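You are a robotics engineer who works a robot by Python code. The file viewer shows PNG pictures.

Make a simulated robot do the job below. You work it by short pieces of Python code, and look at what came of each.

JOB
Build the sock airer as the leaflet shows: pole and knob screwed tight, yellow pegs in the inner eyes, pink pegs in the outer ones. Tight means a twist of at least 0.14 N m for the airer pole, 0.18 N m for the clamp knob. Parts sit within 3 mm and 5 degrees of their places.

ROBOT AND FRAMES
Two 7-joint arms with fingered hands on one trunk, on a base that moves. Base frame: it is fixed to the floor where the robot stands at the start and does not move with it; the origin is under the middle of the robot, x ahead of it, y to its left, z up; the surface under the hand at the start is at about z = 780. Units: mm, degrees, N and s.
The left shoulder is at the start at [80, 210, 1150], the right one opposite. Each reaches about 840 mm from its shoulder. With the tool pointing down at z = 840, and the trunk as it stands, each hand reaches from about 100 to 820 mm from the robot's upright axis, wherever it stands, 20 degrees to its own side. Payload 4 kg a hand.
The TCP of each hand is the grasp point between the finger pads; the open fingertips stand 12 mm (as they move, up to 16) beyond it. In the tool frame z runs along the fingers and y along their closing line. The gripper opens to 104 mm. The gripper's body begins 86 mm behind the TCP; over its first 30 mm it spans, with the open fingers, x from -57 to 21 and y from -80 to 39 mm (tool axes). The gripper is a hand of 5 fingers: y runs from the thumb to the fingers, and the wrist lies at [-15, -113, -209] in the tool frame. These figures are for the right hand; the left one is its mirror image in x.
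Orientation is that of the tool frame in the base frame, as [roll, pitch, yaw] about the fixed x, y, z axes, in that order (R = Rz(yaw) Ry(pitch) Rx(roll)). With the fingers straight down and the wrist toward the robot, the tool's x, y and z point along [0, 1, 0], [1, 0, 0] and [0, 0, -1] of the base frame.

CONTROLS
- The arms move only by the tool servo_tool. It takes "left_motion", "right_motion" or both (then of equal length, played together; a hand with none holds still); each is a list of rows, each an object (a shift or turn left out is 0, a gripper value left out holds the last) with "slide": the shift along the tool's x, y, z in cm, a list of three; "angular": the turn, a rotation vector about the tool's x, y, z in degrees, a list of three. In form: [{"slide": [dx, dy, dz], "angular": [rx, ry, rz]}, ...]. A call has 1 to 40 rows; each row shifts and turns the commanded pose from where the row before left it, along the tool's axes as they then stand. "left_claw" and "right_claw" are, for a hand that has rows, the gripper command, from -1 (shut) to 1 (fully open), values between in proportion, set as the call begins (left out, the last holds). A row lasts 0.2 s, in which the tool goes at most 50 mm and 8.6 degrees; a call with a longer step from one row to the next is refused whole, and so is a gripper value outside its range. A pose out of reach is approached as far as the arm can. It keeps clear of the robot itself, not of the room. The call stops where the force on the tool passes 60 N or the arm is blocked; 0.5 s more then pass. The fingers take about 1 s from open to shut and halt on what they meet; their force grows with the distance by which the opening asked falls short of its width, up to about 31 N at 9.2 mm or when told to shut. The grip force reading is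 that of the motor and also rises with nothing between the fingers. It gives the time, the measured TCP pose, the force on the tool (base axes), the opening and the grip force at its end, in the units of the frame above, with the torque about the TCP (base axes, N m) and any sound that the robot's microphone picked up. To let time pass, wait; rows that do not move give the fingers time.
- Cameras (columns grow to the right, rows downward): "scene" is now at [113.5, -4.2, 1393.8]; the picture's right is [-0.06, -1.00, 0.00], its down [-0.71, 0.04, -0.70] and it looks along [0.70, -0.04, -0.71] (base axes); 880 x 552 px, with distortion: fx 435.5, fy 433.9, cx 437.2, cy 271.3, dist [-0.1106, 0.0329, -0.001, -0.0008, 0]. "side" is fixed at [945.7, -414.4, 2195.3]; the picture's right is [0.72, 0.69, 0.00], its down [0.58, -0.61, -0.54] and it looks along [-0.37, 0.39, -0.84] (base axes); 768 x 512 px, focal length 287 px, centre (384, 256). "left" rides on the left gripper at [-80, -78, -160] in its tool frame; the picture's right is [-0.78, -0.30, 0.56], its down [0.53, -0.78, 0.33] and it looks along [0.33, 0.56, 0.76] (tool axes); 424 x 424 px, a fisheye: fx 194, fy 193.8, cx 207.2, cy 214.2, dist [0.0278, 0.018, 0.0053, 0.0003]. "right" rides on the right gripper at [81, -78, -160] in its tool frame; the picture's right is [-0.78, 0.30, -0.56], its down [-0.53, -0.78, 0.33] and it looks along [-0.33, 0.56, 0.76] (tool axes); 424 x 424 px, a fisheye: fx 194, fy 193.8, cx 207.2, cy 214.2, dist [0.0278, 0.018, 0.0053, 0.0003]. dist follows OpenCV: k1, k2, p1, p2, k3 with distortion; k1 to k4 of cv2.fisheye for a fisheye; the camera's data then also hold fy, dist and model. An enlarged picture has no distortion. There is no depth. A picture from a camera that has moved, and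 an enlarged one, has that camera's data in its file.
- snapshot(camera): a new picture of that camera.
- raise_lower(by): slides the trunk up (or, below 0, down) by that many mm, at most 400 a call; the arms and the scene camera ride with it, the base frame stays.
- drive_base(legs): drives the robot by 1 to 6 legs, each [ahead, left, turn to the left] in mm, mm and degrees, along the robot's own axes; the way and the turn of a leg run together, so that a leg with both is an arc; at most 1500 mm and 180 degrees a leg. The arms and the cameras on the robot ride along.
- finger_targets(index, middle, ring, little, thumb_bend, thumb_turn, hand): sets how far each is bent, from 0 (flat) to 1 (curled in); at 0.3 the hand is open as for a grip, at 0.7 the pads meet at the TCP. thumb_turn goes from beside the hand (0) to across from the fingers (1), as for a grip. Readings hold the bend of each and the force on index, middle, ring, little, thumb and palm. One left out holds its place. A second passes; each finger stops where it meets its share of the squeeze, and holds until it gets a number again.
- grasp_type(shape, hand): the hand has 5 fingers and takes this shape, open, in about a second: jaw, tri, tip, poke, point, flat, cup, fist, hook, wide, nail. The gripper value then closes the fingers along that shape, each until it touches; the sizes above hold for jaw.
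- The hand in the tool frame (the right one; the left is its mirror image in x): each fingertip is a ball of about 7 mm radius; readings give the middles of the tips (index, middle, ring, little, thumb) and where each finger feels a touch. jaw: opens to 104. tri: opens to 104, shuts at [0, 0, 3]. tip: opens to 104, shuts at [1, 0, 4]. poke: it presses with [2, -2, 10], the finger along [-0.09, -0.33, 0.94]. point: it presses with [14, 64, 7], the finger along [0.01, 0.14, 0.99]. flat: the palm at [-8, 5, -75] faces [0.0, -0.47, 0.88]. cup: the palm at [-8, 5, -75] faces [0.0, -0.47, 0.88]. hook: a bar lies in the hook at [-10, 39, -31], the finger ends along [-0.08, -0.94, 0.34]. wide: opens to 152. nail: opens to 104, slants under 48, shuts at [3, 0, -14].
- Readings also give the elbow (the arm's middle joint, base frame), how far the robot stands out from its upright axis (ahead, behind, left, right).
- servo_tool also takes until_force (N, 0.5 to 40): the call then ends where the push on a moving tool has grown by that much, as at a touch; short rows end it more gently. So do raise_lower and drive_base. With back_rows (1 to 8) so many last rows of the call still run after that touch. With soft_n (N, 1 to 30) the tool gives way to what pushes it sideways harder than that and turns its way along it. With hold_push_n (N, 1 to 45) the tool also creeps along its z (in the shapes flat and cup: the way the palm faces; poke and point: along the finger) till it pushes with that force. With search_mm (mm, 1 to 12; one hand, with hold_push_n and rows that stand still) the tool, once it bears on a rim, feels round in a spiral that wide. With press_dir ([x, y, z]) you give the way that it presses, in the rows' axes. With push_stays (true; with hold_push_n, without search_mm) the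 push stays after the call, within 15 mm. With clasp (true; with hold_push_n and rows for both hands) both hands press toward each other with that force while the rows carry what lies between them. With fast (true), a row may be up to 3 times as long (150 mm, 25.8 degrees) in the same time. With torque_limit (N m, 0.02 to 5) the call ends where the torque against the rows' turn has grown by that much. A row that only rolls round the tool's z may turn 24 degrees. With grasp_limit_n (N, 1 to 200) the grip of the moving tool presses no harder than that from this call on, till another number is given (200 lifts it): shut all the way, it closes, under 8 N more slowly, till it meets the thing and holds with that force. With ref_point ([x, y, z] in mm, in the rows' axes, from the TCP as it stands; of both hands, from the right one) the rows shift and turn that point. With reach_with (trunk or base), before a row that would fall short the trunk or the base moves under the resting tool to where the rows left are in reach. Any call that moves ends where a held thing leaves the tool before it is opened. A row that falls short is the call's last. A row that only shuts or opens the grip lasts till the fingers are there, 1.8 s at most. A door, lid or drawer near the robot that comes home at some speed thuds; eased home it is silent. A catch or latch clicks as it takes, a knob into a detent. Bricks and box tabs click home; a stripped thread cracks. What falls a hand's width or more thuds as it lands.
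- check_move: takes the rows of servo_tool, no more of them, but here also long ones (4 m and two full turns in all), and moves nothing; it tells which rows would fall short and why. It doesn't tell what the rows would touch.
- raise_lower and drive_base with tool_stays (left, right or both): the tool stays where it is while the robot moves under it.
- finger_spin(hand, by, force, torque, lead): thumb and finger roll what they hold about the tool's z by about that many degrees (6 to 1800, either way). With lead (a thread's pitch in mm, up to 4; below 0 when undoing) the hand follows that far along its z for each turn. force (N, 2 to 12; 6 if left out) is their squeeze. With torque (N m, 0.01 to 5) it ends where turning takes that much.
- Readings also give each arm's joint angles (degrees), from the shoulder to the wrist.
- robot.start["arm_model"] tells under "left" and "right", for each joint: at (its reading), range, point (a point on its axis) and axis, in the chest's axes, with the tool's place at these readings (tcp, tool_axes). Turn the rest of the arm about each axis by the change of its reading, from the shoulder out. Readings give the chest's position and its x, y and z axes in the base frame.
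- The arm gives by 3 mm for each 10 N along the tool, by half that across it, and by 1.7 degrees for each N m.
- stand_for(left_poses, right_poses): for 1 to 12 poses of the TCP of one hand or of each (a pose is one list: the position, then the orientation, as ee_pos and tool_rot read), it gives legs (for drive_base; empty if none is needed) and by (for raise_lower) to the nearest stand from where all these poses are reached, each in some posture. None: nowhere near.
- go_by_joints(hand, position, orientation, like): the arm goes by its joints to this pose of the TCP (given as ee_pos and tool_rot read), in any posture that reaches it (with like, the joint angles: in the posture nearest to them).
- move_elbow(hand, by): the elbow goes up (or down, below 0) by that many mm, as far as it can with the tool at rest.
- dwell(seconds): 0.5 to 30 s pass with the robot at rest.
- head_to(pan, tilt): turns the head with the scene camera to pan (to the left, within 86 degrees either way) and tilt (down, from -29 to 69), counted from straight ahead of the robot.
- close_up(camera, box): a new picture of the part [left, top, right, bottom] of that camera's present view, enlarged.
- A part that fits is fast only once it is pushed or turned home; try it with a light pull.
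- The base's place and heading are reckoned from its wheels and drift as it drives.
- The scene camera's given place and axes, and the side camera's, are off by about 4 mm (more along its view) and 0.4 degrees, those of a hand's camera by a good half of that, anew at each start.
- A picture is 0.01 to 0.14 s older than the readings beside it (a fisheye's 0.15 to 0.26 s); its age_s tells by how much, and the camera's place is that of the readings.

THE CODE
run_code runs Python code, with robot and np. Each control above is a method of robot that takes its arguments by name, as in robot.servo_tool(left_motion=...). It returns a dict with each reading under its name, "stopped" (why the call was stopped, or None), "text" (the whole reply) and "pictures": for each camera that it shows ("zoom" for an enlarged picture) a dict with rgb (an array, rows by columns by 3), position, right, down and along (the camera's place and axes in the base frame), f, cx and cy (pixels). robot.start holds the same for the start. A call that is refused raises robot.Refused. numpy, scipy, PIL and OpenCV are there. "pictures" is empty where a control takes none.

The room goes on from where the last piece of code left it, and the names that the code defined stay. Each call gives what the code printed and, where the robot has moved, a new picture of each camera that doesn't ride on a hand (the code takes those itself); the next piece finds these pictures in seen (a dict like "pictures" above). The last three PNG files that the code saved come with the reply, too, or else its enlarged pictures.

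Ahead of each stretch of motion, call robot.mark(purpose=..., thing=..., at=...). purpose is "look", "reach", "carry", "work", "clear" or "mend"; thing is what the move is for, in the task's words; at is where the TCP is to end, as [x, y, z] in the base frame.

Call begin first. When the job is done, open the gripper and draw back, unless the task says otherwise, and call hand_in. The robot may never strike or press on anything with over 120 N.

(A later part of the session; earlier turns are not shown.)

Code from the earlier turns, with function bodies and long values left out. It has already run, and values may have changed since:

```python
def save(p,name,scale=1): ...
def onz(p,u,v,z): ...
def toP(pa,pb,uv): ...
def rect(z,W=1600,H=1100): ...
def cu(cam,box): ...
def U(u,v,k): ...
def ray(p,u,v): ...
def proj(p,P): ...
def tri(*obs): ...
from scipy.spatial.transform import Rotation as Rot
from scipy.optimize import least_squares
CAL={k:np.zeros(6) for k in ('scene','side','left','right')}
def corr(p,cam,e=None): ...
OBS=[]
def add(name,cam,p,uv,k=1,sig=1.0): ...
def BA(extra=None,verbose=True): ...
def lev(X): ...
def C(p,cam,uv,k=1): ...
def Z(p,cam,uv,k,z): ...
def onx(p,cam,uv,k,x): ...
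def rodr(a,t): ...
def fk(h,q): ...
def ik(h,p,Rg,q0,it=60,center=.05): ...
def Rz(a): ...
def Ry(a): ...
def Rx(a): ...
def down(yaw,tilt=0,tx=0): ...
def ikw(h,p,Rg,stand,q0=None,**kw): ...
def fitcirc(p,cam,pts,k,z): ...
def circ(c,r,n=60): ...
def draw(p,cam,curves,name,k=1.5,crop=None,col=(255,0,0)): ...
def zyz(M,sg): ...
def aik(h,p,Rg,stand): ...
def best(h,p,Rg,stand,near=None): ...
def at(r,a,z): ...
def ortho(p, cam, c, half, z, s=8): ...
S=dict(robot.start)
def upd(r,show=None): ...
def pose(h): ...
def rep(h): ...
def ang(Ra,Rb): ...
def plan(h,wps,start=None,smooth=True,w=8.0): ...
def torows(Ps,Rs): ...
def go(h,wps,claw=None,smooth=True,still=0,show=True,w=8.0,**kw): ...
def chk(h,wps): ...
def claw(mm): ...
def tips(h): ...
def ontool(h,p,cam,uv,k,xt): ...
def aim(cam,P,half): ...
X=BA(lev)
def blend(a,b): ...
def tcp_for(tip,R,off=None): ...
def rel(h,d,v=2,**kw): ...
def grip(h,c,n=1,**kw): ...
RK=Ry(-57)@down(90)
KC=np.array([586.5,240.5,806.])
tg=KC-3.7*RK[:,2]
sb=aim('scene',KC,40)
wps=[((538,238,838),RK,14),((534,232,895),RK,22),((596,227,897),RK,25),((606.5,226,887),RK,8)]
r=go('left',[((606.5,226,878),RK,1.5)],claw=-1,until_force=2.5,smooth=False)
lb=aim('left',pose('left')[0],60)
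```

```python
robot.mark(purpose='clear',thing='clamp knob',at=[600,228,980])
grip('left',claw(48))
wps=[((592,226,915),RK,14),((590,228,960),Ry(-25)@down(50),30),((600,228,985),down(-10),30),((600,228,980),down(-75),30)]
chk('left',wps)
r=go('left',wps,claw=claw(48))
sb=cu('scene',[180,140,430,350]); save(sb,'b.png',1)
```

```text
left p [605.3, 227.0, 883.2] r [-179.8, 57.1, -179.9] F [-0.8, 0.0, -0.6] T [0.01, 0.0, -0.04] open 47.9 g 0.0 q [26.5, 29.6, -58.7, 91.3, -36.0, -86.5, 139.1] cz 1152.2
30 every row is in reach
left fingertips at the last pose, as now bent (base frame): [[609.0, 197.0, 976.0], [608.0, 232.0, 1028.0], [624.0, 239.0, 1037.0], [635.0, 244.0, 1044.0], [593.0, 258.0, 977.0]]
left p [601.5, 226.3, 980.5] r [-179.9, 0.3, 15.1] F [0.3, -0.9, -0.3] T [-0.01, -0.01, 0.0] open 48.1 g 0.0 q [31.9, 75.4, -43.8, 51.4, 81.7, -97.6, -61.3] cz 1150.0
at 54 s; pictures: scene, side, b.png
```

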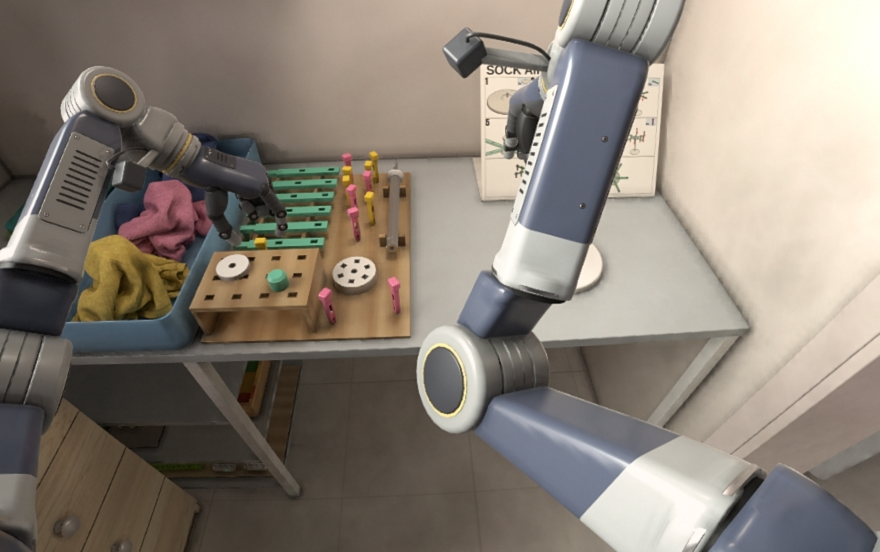

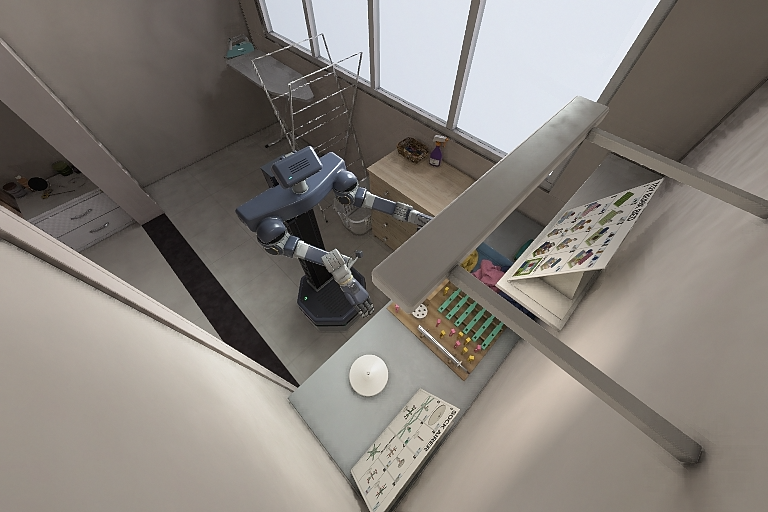

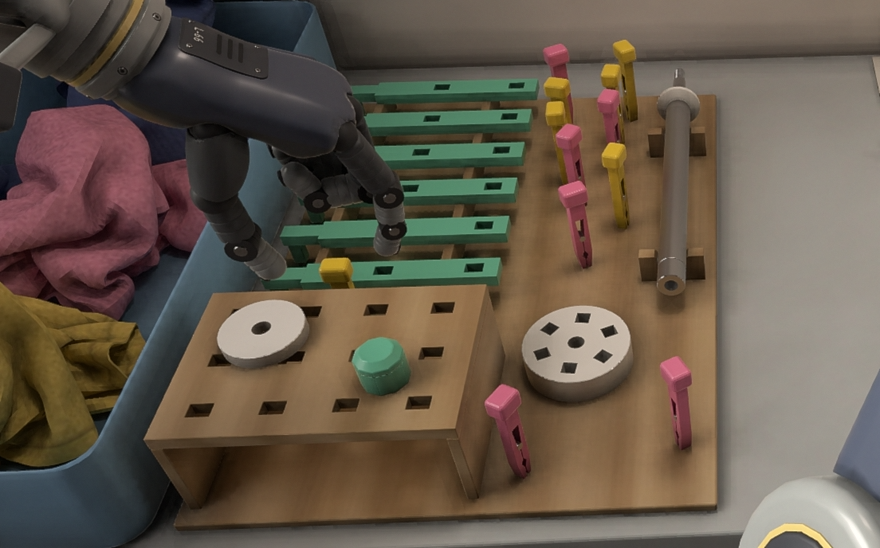

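```python
for n,uv in [('t tip',(268,262)),('t IP out',(224,255)),('t MCP out',(203,208)),('t out',(189,180)),('t base out',(188,135)),('t IP in',(255,235)),('t MCP in',(235,200)),('i tip',(388,243)),('i DIP out',(407,232)),('i PIP out',(404,195)),('i MCP out',(362,118)),('i DIP in',(374,228))]:
    print(n,ontool('left',sb,'scene',uv,1,0))
robot.mark(purpose='reach',thing='airer pole',at=[890,44,1050])
r=upd(robot.raise_lower(by=70))
r=upd(robot.drive_base(legs=[[250,0,-15]])); print(r['text'])
```

```text
t tip [  0.  -34.4  -1.4]
t IP out [  0.  -54.1 -12.1]
t MCP out [  0.  -53.3 -44.7]
t out [  0.  -53.6 -63.1]
t base out [  0.  -44.6 -89. ]
t IP in [  0.  -34.8 -21.2]
t MCP in [  0.  -36.9 -45.9]
i tip [ 0.  30.5  2.2]
i DIP out [ 0.  42.4 -2.9]
i PIP out [  0.   47.  -28.5]
i MCP out [  0.   38.2 -81.3]
i DIP in [  0.   25.8 -10.2]
t: 57.5
left_ee_pos: [890.5, 31.8, 1049.5]
left_tool_rot: [-179.9, 0.3, 0.2]
left_contact_force: [0.8, -1.3, 0.1]
left_wrist_torque: [-0.02, 0.0, 0.01]
left_opening: 48.1
left_grasp_force: 0.1
left_shape: tip
left_bend: [0.51, 0.93, 0.95, 0.96, 0.5, 1.0]
left_finger forces: [0.1, 0.1, 0.0, 0.0, 0.0, 0.0]
left_fingertips: [[-0.5, 30.9, 3.8], [7.8, -3.4, -48.3], [25.8, -6.9, -56.3], [36.4, -8.8, -60.9], [0.2, -31.9, 2.7]]
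left_joint angles: [32.2, 75.9, -44.8, 51.3, 82.7, -97.2, -61.0]
left_elbow: [650.6, 249.2, 1129.7]
right_ee_pos: [743.0, -299.1, 1169.6]
right_tool_rot: [-179.8, 0.0, 75.2]
right_contact_force: [-0.6, -0.2, 0.6]
right_wrist_torque: [0.04, 0.0, -0.01]
right_opening: 104.0
right_grasp_force: 0.0
right_shape: jaw
right_bend: [0.3, 0.3, 0.3, 0.3, 0.3, 0.97]
right_finger forces: [0.0, 0.0, 0.1, 0.0, 0.1, 0.1]
right_fingertips: [[6.0, 57.8, 2.7], [-10.1, 58.4, 3.9], [-27.4, 58.9, -0.7], [-43.3, 56.8, -19.6], [-0.4, -59.3, 1.4]]
right_joint angles: [-31.3, 73.2, 27.1, 91.8, -38.2, -115.4, -17.4]
right_elbow: [542.3, -167.7, 1112.7]
trunk travel left (down, up): [-593.0, 247.0]
robot x, y, heading: [252.0, -26.7, -14.8]
stands out: [669.0, 270.0, 449.0, 298.0]
chest position: [253.6, -31.8, 1219.2]
chest axes: [[0.9662, -0.2578, -0.0022], [0.2578, 0.9662, -0.0005], [0.0023, -0.0001, 1.0]]
head pan, tilt: [-3.4, 45.5]
at 57 s; pictures: scene, side
```

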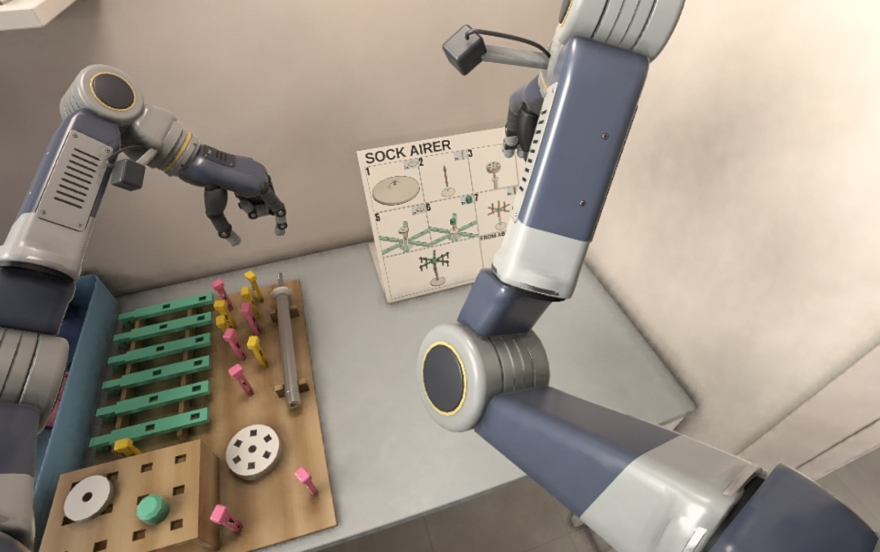

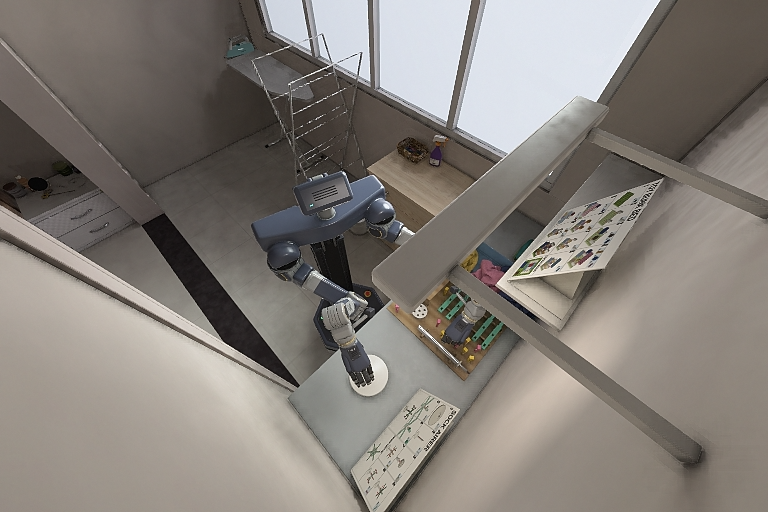

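```python
t1=cu('scene',[85,265,335,470]); save(t1,'a.png',1.6)
t2=aim('left',(880,130,830),75); save(t2,'b.png',3)
t3=aim('right',(719,-279,830),34); save(t3,'c.png',2)
t4=cu('side',[385,280,513,385])
print(t1['f'],t2['f'],t3['f'])
```

```text
1070.3 205.1 870.8
at 57 s; pictures: a.png, b.png, c.png
```

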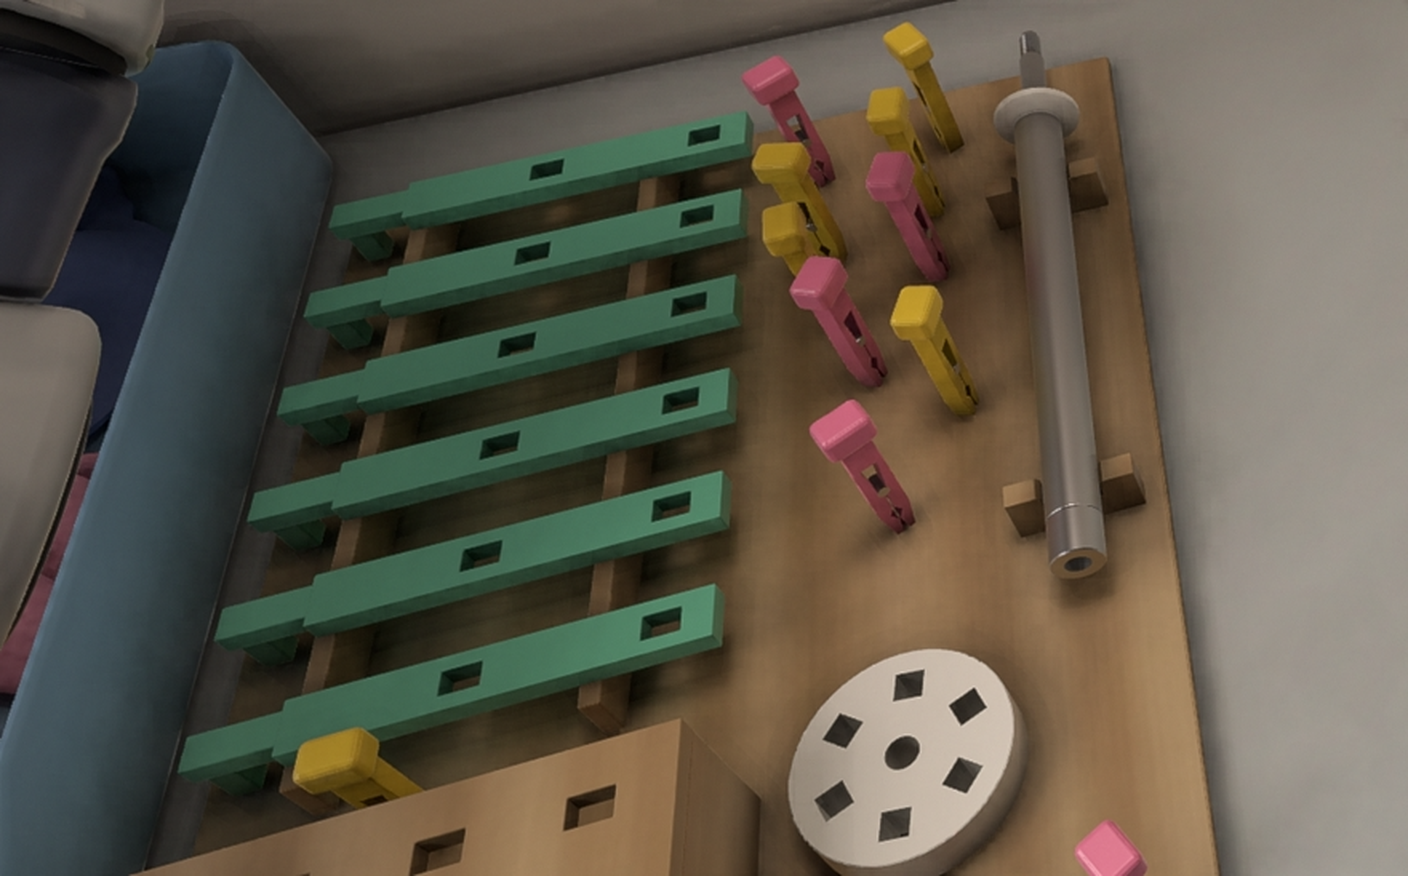

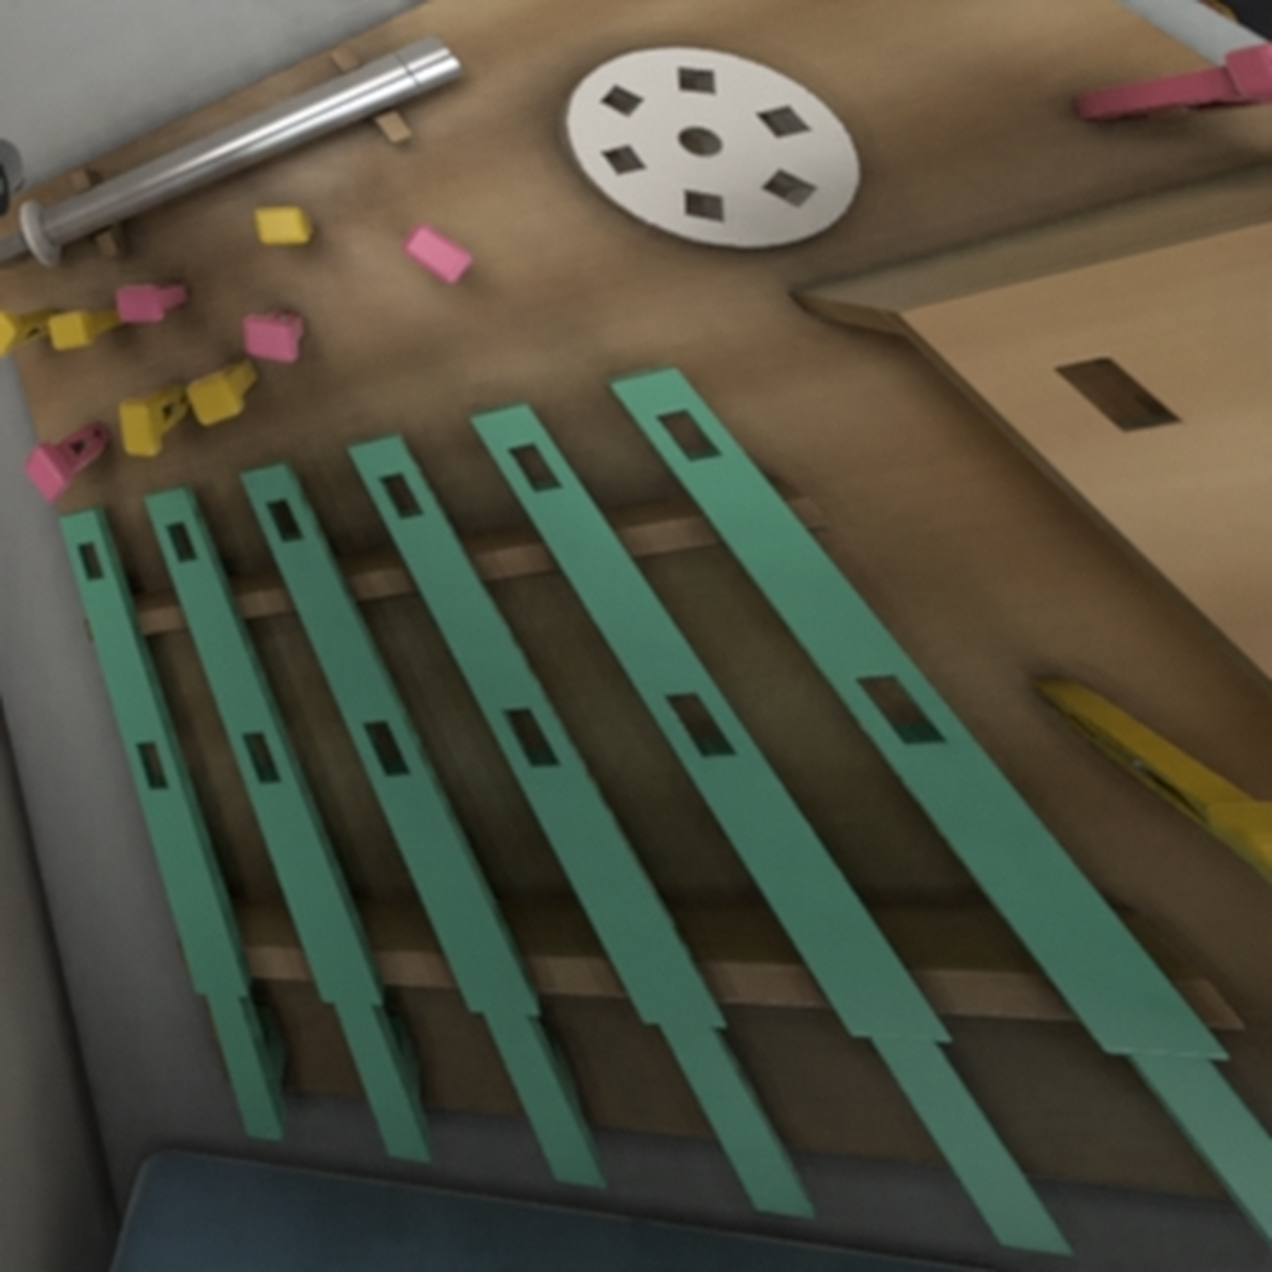

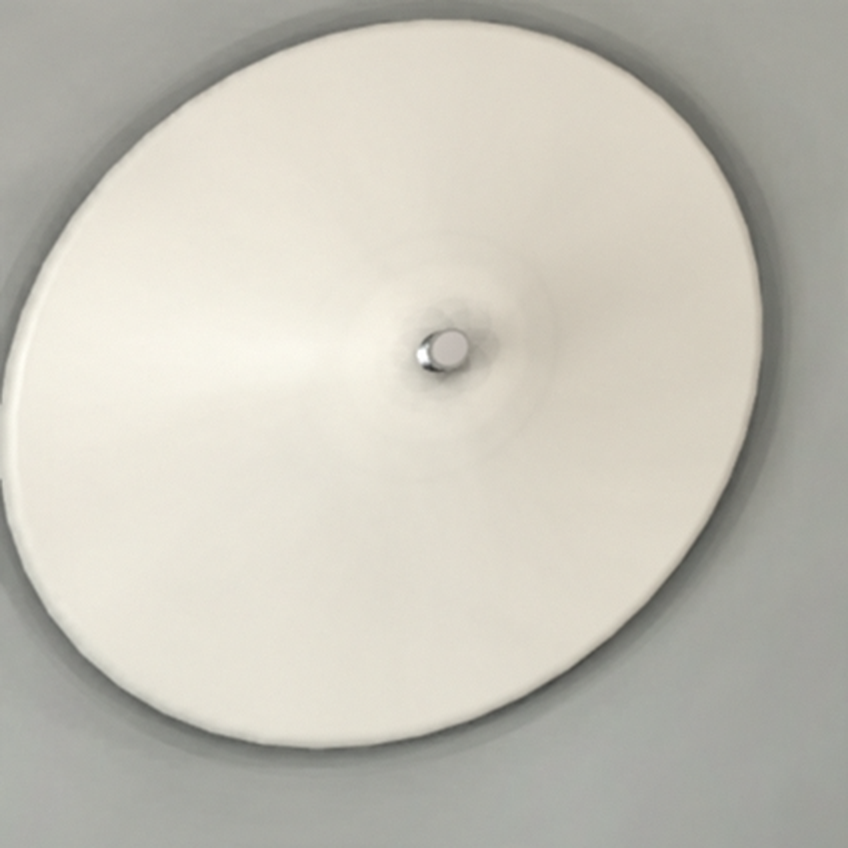

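```python
OBS=[o+(0,) for o in OBS if len(o)==5 and o[0]!='wash']
def add(name,cam,p,uv,k=1,sig=1.0,ep=1): OBS.append((name,cam,p,np.array(U(*uv,k)),sig,ep))
for i,(a,b) in enumerate(zip([(460,678),(661,622),(481,554),(671,506),(500,444),(681,400),(517,345),(689,303),(532,252),(697,215),(546,168),(704,134)],
  [(901,709),(689,434),(701,724),(535,467),(532,737),(402,495),(387,748),(284,520),(262,757),(182,542),(152,765),(90,561)])):
    add(f'eye{i}','scene',t1,a,1.6,.6); add(f'eye{i}','left',t2,b,3,.35)
add('hub','scene',t1,(902,752),1.6,.6);add('hub','left',t2,(701,141),3,.35)
add('rack3','scene',t1,(590,807),1.6,.6);add('rack2','scene',t1,(439,851),1.6,.6);add('rack3','left',t2,(1119,394),3,.5)
def BA(verbose=True):
    names=sorted({o[0] for o in OBS}); cams=list(CAL); idx={n:i for i,n in enumerate(names)}
    X0=[X[n] if n in X else tri(*[(corr(o[2],o[1]),o[3]) for o in OBS if o[0]==n])[0] for n in names]
    groups={}
    for o in OBS: groups.setdefault(id(o[2]),[]).append(o)
    shots=sorted({(o[1],)+tuple(o[2]['position']) for o in OBS}); sidx={s:i for i,s in enumerate(shots)}; ns=len(shots)
    c0=np.array([800,200,0.])
    def T(e,P): return (P-c0)@Rz(e[2]).T+c0+[e[0],e[1],0]
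    def res(x):
        E=x[24:27]; N=x[27:27+6*ns].reshape(-1,6); XX=x[27+6*ns:].reshape(-1,3); r=[]
        for g in groups.values():
            c=g[0][1]; q=corr(g[0][2],c,x[6*cams.index(c):6*cams.index(c)+6]+N[sidx[(c,)+tuple(g[0][2]['position'])]])
            P=XX[[idx[o[0]] for o in g]]
            if g[0][5]: P=T(E,P)
            r.append(((proj(q,P)-np.array([o[3] for o in g]))/np.array([o[4] for o in g])[:,None]).ravel())
        for i,c in enumerate(cams):
            s=1 if c in('scene','side') else .55
            r.append(x[6*i:6*i+6]/(s*np.array([2.5,2.5,4,.25,.25,.25])))
        r.append((N/[.7,.7,.7,.1,.1,.1]).ravel())
        D={n:XX[i] for n,i in idx.items()}; r.append(lev(D))
        r.append([(np.linalg.norm(D['eye0']-D['eye10'])-260)/.5,(np.linalg.norm(D['eye1']-D['eye11'])-260)/.5,(np.linalg.norm(D['rack8']-D['rack11'])-138)/.4])
        return np.concatenate(r)
    s=least_squares(res,np.concatenate([CAL[c] for c in cams]+[np.zeros(3+6*ns)]+X0))
    for i,c in enumerate(cams): CAL[c]=s.x[6*i:6*i+6]
    sd=np.sqrt(np.diag(np.linalg.inv(s.jac.T@s.jac)))
    print('rms',np.sqrt(np.mean(s.fun**2)),'max',np.abs(s.fun).max(),'E',s.x[24:27])
    for i,c in enumerate(cams): print(c,np.round(CAL[c],2).tolist(),np.round(sd[6*i:6*i+6],2).tolist())
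    print(np.round(s.x[27:27+6*ns].reshape(-1,6),2).tolist())
    XX=s.x[27+6*ns:].reshape(-1,3)
    return {n:XX[i] for n,i in idx.items()},{n:T(s.x[24:27],XX[i]) for n,i in idx.items()}
X,B=BA()
for n in [f'eye{i}' for i in range(12)]+['rack0','rack3','rack8','rack11','hub']: print(n,B[n])
pt1=[(841,424),(819,278),(916,305),(782,220),(781,157),(890,169),(886,103),(769,74),(907,39),(335,752)]
pt2=[(438,254),(270,340),(280,226),(211,401),(139,428),(136,304),(69,330),(43,472)]
for i in range(8): print(i,tri(C(t1,'scene',pt1[i],1.6),C(t2,'left',pt2[i],3)))
print('pole',tri(C(t1,'scene',(1077,562),1.6),C(t2,'left',(450,53),3)),Z(t1,'scene',(1029,36),1.6,817))
print('stud',Z(t3,'right',(450,347),2,833))
```

```text
rms 0.4082370324450853 max 1.4582240427884585 E [ 6.6  5.3 -0.1]
scene [-1.71, 3.56, 4.79, 0.07, 0.19, 0.2] [1.33, 1.31, 1.48, 0.1, 0.11, 0.12]
side [0.13, -0.89, -1.09, 0.16, 0.03, -0.07] [2.33, 2.34, 2.55, 0.13, 0.13, 0.14]
left [0.61, -1.08, -1.6, 0.04, -0.06, -0.05] [0.99, 0.9, 1.29, 0.08, 0.09, 0.09]
right [-0.42, -0.32, -1.8, 0.01, -0.02, -0.05] [1.08, 1.06, 1.42, 0.1, 0.11, 0.11]
[[-0.56, -0.52, 0.04, 0.0, -0.01, 0.04], [0.2, -0.03, -0.8, 0.05, 0.01, -0.02], [0.51, 0.27, 0.6, -0.03, -0.04, -0.04], [-0.11, -0.08, -0.18, 0.01, -0.01, -0.02], [-0.15, 0.44, 0.22, 0.0, -0.03, -0.01], [0.01, -0.16, -0.07, 0.01, 0.06, 0.04], [0.01, -0.07, -0.03, 0.03, 0.0, -0.01]]
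eye0 [767.2 273.6 823.4]
eye1 [766.4 203.5 823.5]
eye2 [819.4 272.9 823.5]
eye3 [818.2 202.8 823.4]
eye4 [871.3 272.2 823.4]
eye5 [870.3 202.  823.4]
eye6 [923.1 271.5 823.4]
eye7 [922.6 201.4 823.4]
eye8 [975.4 270.8 823.5]
eye9 [974.6 200.6 823.4]
eye10 [1027.4  270.   823.5]
eye11 [1026.5  199.8  823.4]
rack0 [680.9 343.2 862.9]
rack3 [679.1 205.1 862.9]
rack8 [592.7 344.4 863. ]
rack11 [591.1 206.3 862.9]
hub [691.2 120.5 811.4]
0 (array([803.6, 124.7, 866.1]), [0.1, 0.1])
1 (array([882.6, 134.1, 863.5]), [0.1, 0.1])
2 (array([853.4,  95. , 865.6]), [0.0, 0.0])
3 (array([918.9, 148.6, 865.2]), [0.3, 0.3])
4 (array([957.2, 150. , 864.8]), [0.1, 0.1])
5 (array([934.3, 103.5, 865. ]), [0.4, 0.4])
6 (array([972.9, 103.6, 868.1]), [0.3, 0.3])
7 (array([1015. ,  156.2,  863.3]), [0.9, 0.9])
pole (array([743.3,  50.8, 818.5]), [0.2, 0.2]) [1051.1   47.2  817. ]
stud [ 725.8 -272.5  833. ]
at 57 s; pictures: none, as the robot has not moved
```

```python
AX=np.array([725.8,-272.5])
def stand(): 
    c=S['chest position']; return (c[0],c[1],S['robot x, y, heading'][2],c[2])
st=stand(); print(st)
for z,y in [(1205,75),(1205,60),(1205,45),(1105,75),(1105,45),(1105,0),(1105,-45)]:
    Q,mg,E,Ec,W=aik('right',(*AX,z),down(y),st)
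    ok=(Q[:,1]>0)&(Q[:,5]<0)&(mg>8)&(Q[:,2]<0)&(Q[:,2]>-100)
    ii=np.where(ok)[0]; print(z,y)
    for i in ii[[0,len(ii)//2,-1]] if len(ii) else []: print('    ',Q[i],E[i])
```

```text
(253.6, -31.8, -14.8, 1219.2)
1205 75
     [ 35.7 115.4 -86.5  61.5 142.9 -85.2 -57.7] [ 432.9 -477.2 1345.4]
     [ 32.8 103.5 -66.8  61.5 122.1 -94.2 -49.4] [ 460.2 -483.9 1280.3]
     [  26.    93.3  -47.1   61.5  102.2 -105.5  -44.7] [ 493.3 -462.3 1221.4]
1205 60
     [ 40.7 113.9 -80.3  70.2 133.4 -77.7 -39.5] [ 415.6 -493.3 1336.1]
     [ 34.9  98.9 -58.8  70.2 109.6 -91.4 -31.1] [ 455.4 -493.3 1253.8]
     [  26.    88.4  -39.7   70.2   90.2 -104.9  -28.7] [ 494.3 -460.  1194.2]
1205 45
     [ 44.3 114.1 -77.2  77.8 124.4 -71.8 -20.5] [ 400.8 -501.4 1336.1]
     [ 37.2  97.9 -57.2  77.8 101.3 -87.9 -13.6] [ 446.3 -500.6 1248.5]
     [  25.2   85.2  -35.5   77.8   79.3 -105.4  -13.5] [ 496.4 -455.  1176.7]
1105 75
     [ 38.  110.7 -98.4  71.2 144.9 -70.9 -64.2] [ 429.  -489.7 1326.4]
     [ 35.8  90.1 -69.2  71.2 112.8 -87.1 -51. ] [ 451.9 -498.4 1211. ]
     [  25.2   74.8  -41.5   71.2   86.9 -105.3  -47.9] [ 486.1 -448.6 1124.8]
1105 45
     [ 45.9 115.2 -96.6  87.1 131.7 -51.4 -27.4] [ 390.7 -500.4 1347.8]
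     [ 41.1  85.7 -64.9  87.1  93.6 -79.1 -14.8] [ 428.2 -512.1 1186.8]
     [  22.2   65.3  -30.5   87.1   63.9 -105.9  -20.1] [ 481.5 -422.8 1076.9]
1105 0
     [ 44.  115.2 -89.8 100.8  87.6 -59.2  49.7] [ 399.3 -497.3 1345.7]
     [ 38.5  88.2 -67.5 100.8  66.1 -86.   43.2] [ 440.  -506.1 1200.8]
     [  24.4   67.9  -43.8  100.8   43.9 -106.2   29.1] [ 478.  -437.9 1091.4]
1105 -45
     [ 26.7 114.4 -91.9  95.1  77.7 -91.3  98.2] [ 466.9 -450.6 1342.4]
     [ 26.3 105.6 -83.9  95.1  69.3 -99.8  95.6] [ 480.7 -460.4 1296.3]
     [  25.4   99.7  -78.7   95.1   63.4 -105.2   93.2] [ 489.3 -461.2 1264.7]
at 57 s; pictures: none, as the robot has not moved
```

```python
def fkw(h,q):
    st=stand(); Bm=Rz(st[2]); o=np.array([st[0],st[1],st[3]]); p,R,P,A=fk(h,q); return Bm@p+o,Bm@R,P@Bm.T+o
q0=np.array(S['right_joint angles']); 
m,q1,E=best('right',(726,-290,1200),down(45),st,near=np.array([32,92,-48,75,92,-96,-13])); print(q1,E,m)
for t in np.linspace(0,1,7):
    p,R,P=fkw('right',q0+(q1-q0)*t); print(p,'elbow',P[3],'wrist',P[5],'z',R[:,2])
```

```text
[ 33.4  89.9 -46.1  77.1  90.2 -97.3 -15.3] [ 465.1 -487.9 1203.5] 17.710075856447133
[ 742.5 -297.8 1168.8] elbow [ 543.6 -166.6 1114.3] wrist [ 628.8 -283.4 1377.9] z [ 0.  0. -1.]
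[ 778.2 -298.  1232.6] elbow [ 560.2 -221.7 1126.7] wrist [ 621.4 -293.2 1412.3] z [ 0.2 -0.1 -1. ]
[ 793.9 -287.5 1274.8] elbow [ 565.1 -280.  1140.1] wrist [ 618.  -299.  1435.4] z [ 0.3 -0.1 -0.9]
[ 795.2 -274.5 1286.3] elbow [ 557.5 -338.7 1154.6] wrist [ 621.3 -305.3 1446.5] z [ 0.4 -0.1 -0.9]
[ 784.4 -268.5 1269.3] elbow [ 537.7 -394.9 1170.1] wrist [ 631.1 -317.8 1445.2] z [ 0.3 -0.1 -0.9]
[ 760.9 -274.5 1235.4] elbow [ 506.4 -445.6 1186.5] wrist [ 644.7 -341.9 1432.4] z [ 0.2 -0.1 -1. ]
[ 725.7 -290.9 1200.3] elbow [ 465.1 -488.5 1203.7] wrist [ 656.1 -381.4 1409.7] z [-0. -0. -1.]
at 57 s; pictures: none, as the robot has not moved
```

```python
def eul(R): return Rot.from_matrix(R).as_euler('xyz',degrees=True).tolist()
robot.mark(purpose='reach',thing='airer pole',at=[726,-272.5,1200])
r=upd(robot.go_by_joints(hand='right',position=[726,-272.5,1200],orientation=eul(down(45)),like=q1.tolist())); rep('right'); print(S['right_elbow'])
r=upd(robot.grasp_type(shape='tip',hand='right'))
robot.mark(purpose='reach',thing='airer pole',at=[893.5,48.7,819])
r=upd(robot.grasp_type(shape='tri',hand='left')); print(S['left_fingertips'])
RG=down(-90.7)
r=go('left',[((893.5,48.7,895),RG,35)],claw=claw(40)); print(S['left_fingertips'])
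u1=aim('left',(893,70,840),75); save(u1,'a.png',2.4)
u2=aim('scene',(893,70,860),55); save(u2,'b.png',1.3)
```

```text
right p [725.3, -273.6, 1200.6] r [-180.0, 0.2, 134.8] F [0.2, 0.7, 0.0] T [0.0, -0.02, -0.01] open 103.9 g 0.0 q [38.0, 98.2, -58.7, 78.9, 102.1, -86.2, -13.5] cz 1219.3
[440.2, -503.7, 1251.0]
[[-9.1, 58.9, 2.3], [9.5, 54.5, 3.5], [25.8, -6.9, -56.3], [36.4, -8.8, -60.9], [0.1, -59.5, 2.2]]
left p [893.1, 48.7, 892.4] r [179.9, 0.1, -0.8] F [-0.1, 0.3, -0.1] T [-0.02, -0.01, 0.01] open 40.2 g 0.2 q [33.2, 62.0, -49.1, 44.5, 78.0, -85.5, -77.1] cz 1220.0
[[-9.2, 27.7, 4.4], [9.4, 26.7, 3.8], [25.8, -6.9, -56.3], [35.6, -9.0, -61.7], [0.2, -28.0, 2.8]]
at 65 s; pictures: scene, side, a.png, b.png
```

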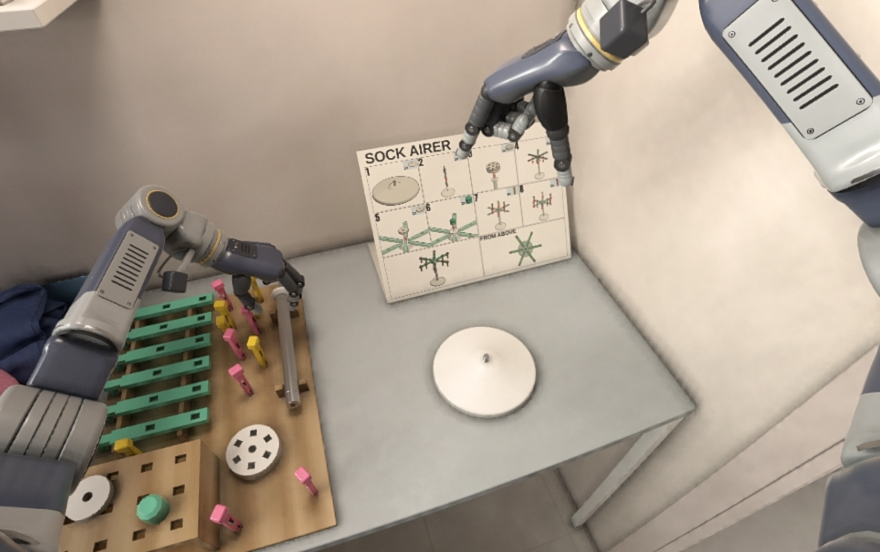

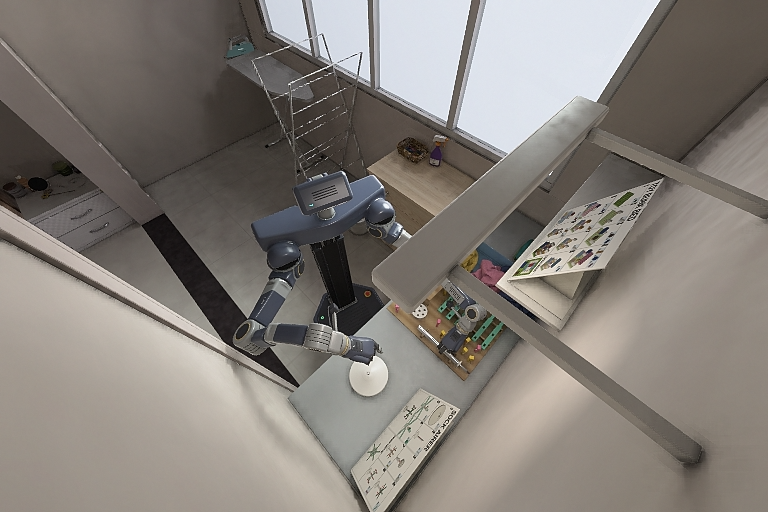

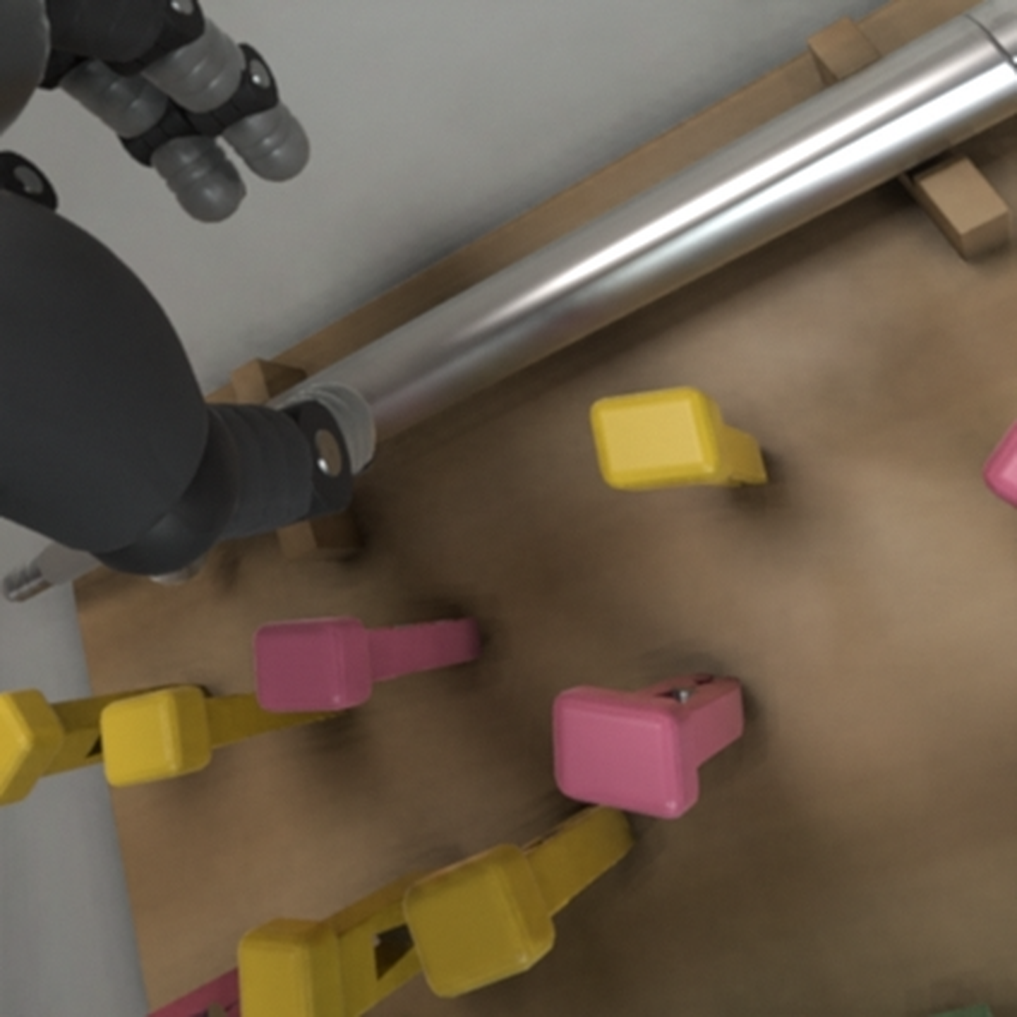

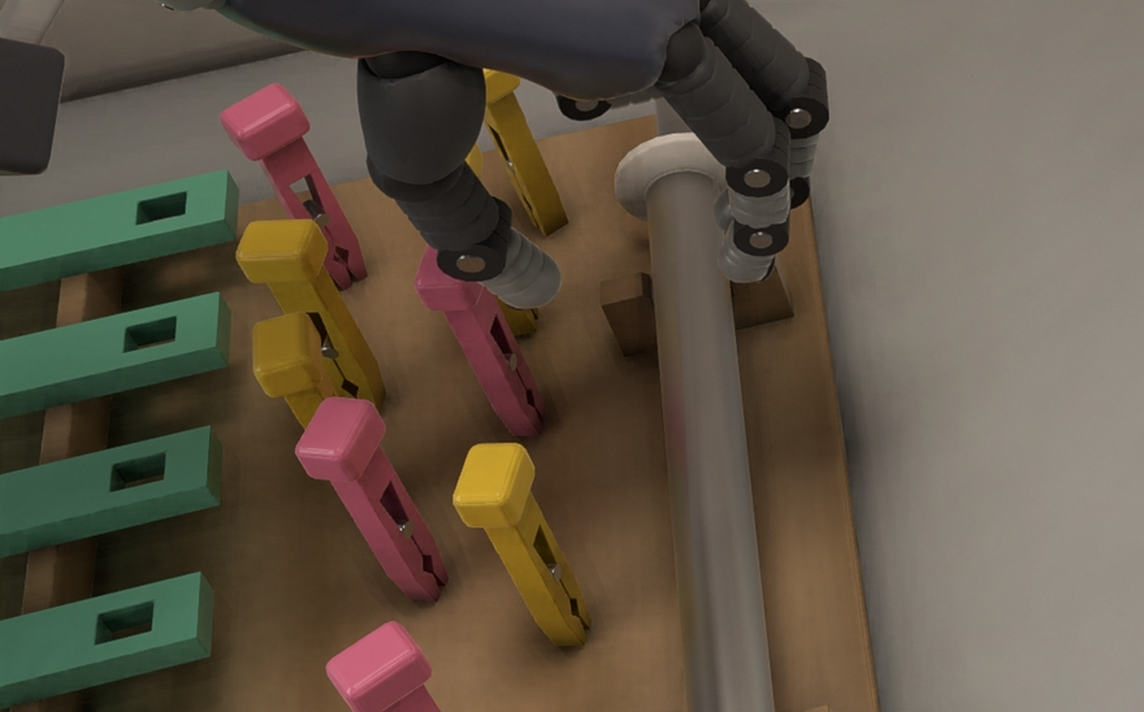

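```python
for n,a,b in [('Y2',(648,438),(493,470)),('P1',(615,758),(340,428)),('Y3',(462,928),(284,337))]: print(n,tri(C(u1,'left',a,2.4),C(u2,'scene',b,1.3)),Z(u1,'left',a,2.4,869))
print('P5',Z(u1,'left',(298,667),2.4,869),'Y2 foot',tri(C(u1,'left',(755,470),2.4),C(u2,'scene',(570,635),1.3)))
for a,b in [((960,12),(1010,112)),((620,205),(660,297)),((400,327),(430,412))]:
    print('pole',(Z(u1,'left',a,2.4,816.2)+Z(u1,'left',b,2.4,816.2))/2)
print('pole scene',[(Z(u2,'scene',a,1.3,816.2)+Z(u2,'scene',b,1.3,816.2))/2 for a,b in [((689,700),(773,695)),((662,385),(739,380))]])
f1=aim('scene',(*AX,820),20); save(f1,'a.png',1)
f2=aim('right',(*AX,825),16); save(f2,'b.png',1.5)
lf=cu('scene',[385,235,495,300]); save(lf,'c.png',1)
```

```text
Y2 (array([851.3,  95.1, 867.9]), [1.1, 1.1]) [850.5  96.2 869. ]
P1 (array([880. , 134.1, 866.6]), [1.1, 1.1]) [878.5 135.  869. ]
Y3 (array([912.9, 147.2, 871.4]), [1.2, 1.2]) [913.4 148.5 869. ]
P5 [928.7 105.3 869. ] Y2 foot (array([849. ,  97. , 791.5]), [1.4, 1.4])
pole [763.9  51.  816.2]
pole [842.2  50.7 816.2]
pole [904.1  49.4 816.2]
pole scene [array([797.8,  49.9, 816.2]), array([908.5,  48.9, 816.2])]
at 65 s; pictures: a.png, b.png, c.png
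```

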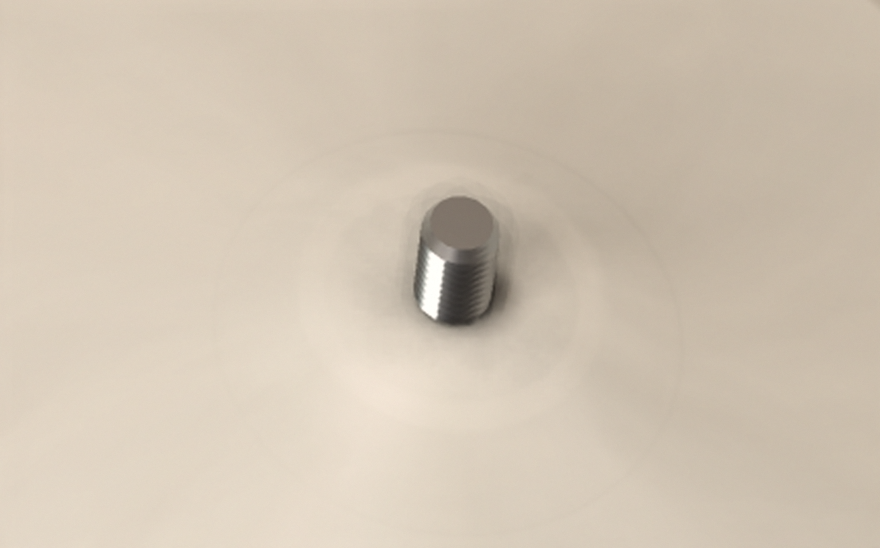

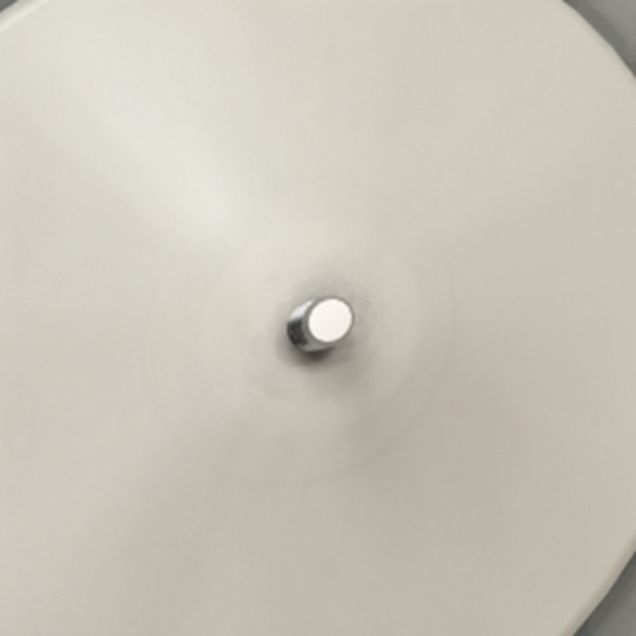

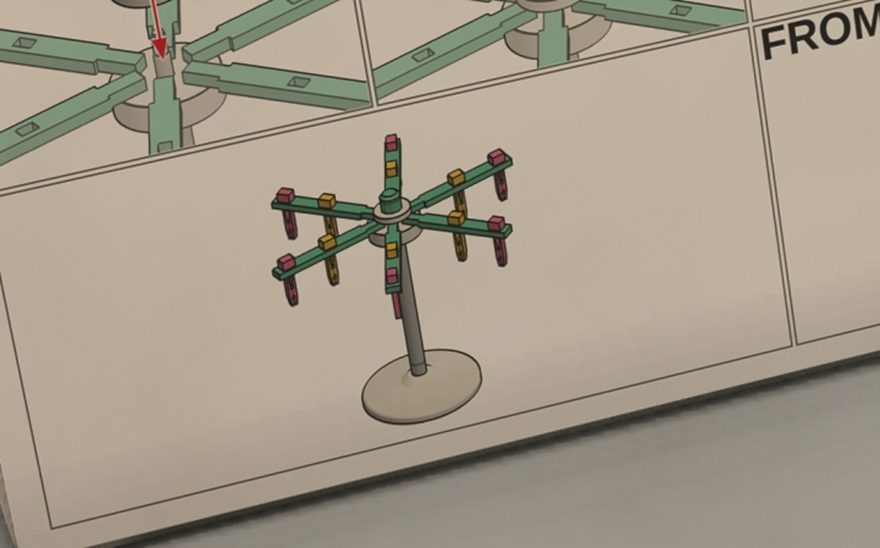

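```python
print('stud',tri(C(f1,'scene',(461,224),1),C(f2,'right',(329,320),1.5)),Z(f1,'scene',(461,224),1,833),Z(f2,'right',(329,320),1.5,833))
r=go('left',[((890,49.3,878),RG,10),((890,49.3,818.5),RG,12)],claw=claw(40))
r=grip('left',-1,grasp_limit_n=26); print(S['left_finger forces'],r.get('left_touch'),S['left_fingertips'])
PG=pose('left')
u3=aim('left',(800,50,816),50); save(u3,'a.png',2)
```

```text
stud (array([ 722.2, -273.4,  835.2]), [0.3, 0.3]) [ 723.8 -273.9  833. ] [ 722.4 -273.7  833. ]
left p [891.3, 50.0, 820.0] r [179.9, 0.2, -0.8] F [-0.4, 0.3, 0.5] T [0.03, 0.02, -0.01] open 40.2 g 0.1 q [30.8, 57.2, -48.5, 36.4, 76.5, -79.3, -85.7] cz 1219.9
left p [890.9, 49.9, 821.3] r [179.9, 0.2, -0.7] F [0.2, -0.7, 0.4] T [-0.03, 0.04, 0.05] open 14.1 g 26.2 q [30.8, 57.3, -48.5, 36.5, 76.5, -79.4, -85.6] cz 1220.0
[13.5, 10.0, 0.0, 0.0, 23.8, 0.1] [[-9.6, 10.2, 5.7], [8.0, 9.5, 4.1], None, None, [-0.2, -12.4, 4.2]] [[-9.5, 14.2, 4.0], [8.8, 13.3, 2.8], [25.4, -7.2, -59.7], [35.7, -7.7, -66.1], [-1.0, -15.8, 2.8]]
at 69 s; pictures: scene, side, a.png
```

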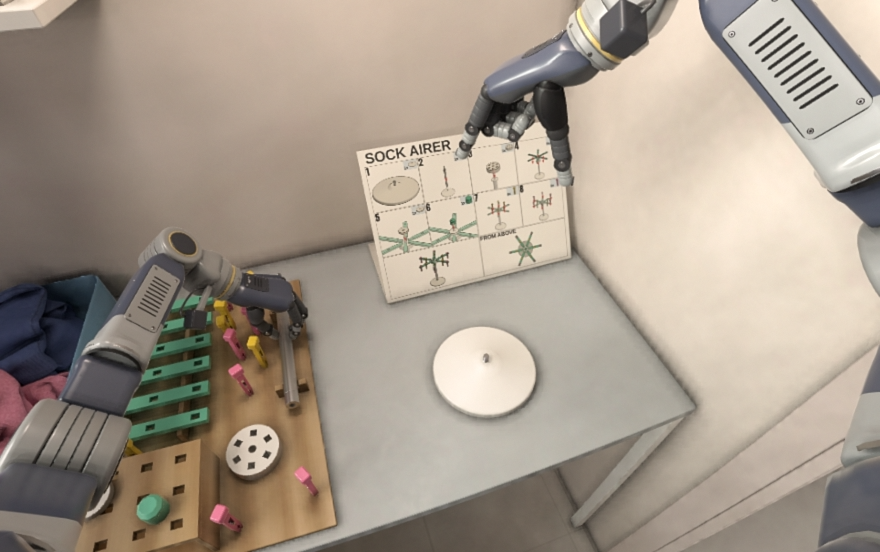

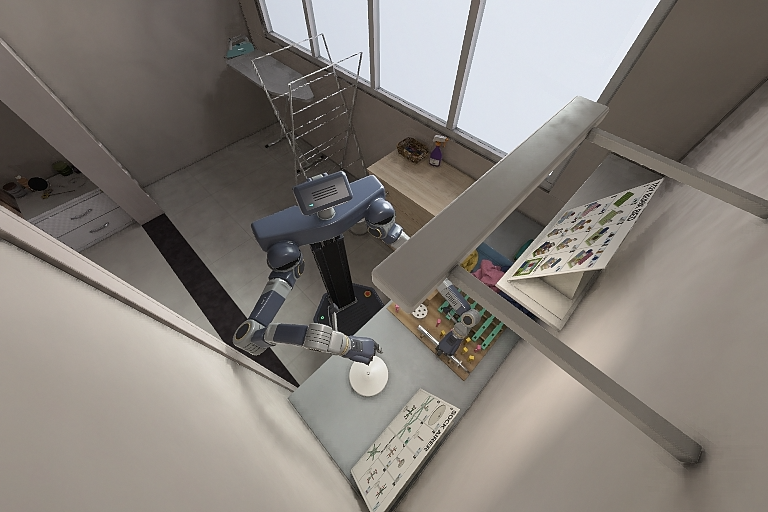

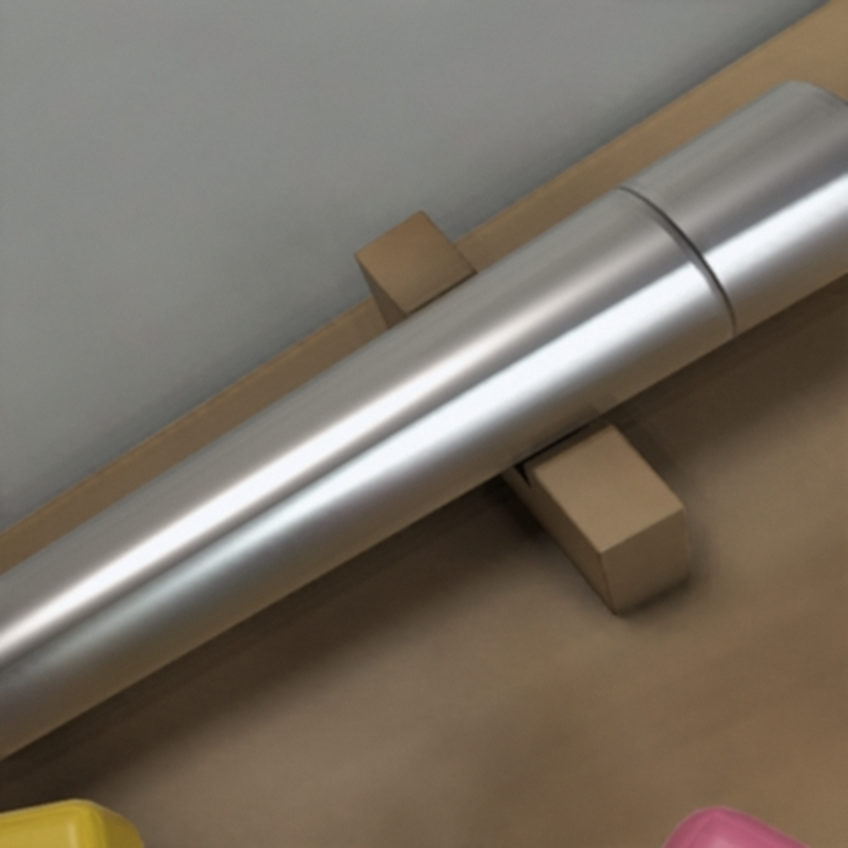

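```python
AX=np.array([722.5,-273.6]); ZS=834.5
PB_t=np.array([-146.5,0,4.4])   # pole bottom in the left tool frame
def RPf(psi,phi=90): return Rz(psi)@Ry(-phi)@down(-90)
Rf=RPf(-55); pf=np.array([*AX,ZS+22])-Rf@PB_t
print(best('left',pf,Rf,stand()))
robot.mark(purpose='carry',thing='airer pole',at=(pf-[0,0,26]).tolist())
p,R=pose('left')
r=go('left',[(p+[0,0,12],None,5),(p+[0,0,85],None,18)],claw=-1); print(S['left_finger forces'],r.get('left_touch'))
wps=[((830,-60,975),RPf(-15,35),35),((755,-200,1005),RPf(-40,75),35),(pf,Rf,20)]
chk('left',wps)
u3=aim('left',(800,50,900),50); save(u3,'a.png',1.5)
```

```text
(np.float64(7.3675475682923945), array([ -19.9,   18.2,    5.3,   85.5,   81.3,  -63.5, -164.6]), array([442.4, 106.1, 927.5]))
left p [890.5, 49.0, 904.8] r [179.9, 0.1, -0.7] F [0.7, -0.5, -1.5] T [-0.01, 0.0, 0.03] open 13.9 g 26.2 q [34.2, 62.2, -48.6, 47.5, 77.8, -87.1, -75.0] cz 1218.2
[11.7, 10.7, 0.0, 0.0, 22.7, 0.0] [[-8.4, 8.7, 5.0], [8.4, 10.6, 4.9], None, None, [-0.2, -11.6, 4.5]]
17 every row is in reach
left fingertips at the last pose, as now bent (base frame): [[712.0, -281.0, 992.0], [711.0, -281.0, 1009.0], [687.0, -214.0, 1026.0], [684.0, -209.0, 1038.0], [735.0, -263.0, 1001.0]]
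at 72 s; pictures: scene, side, a.png
```

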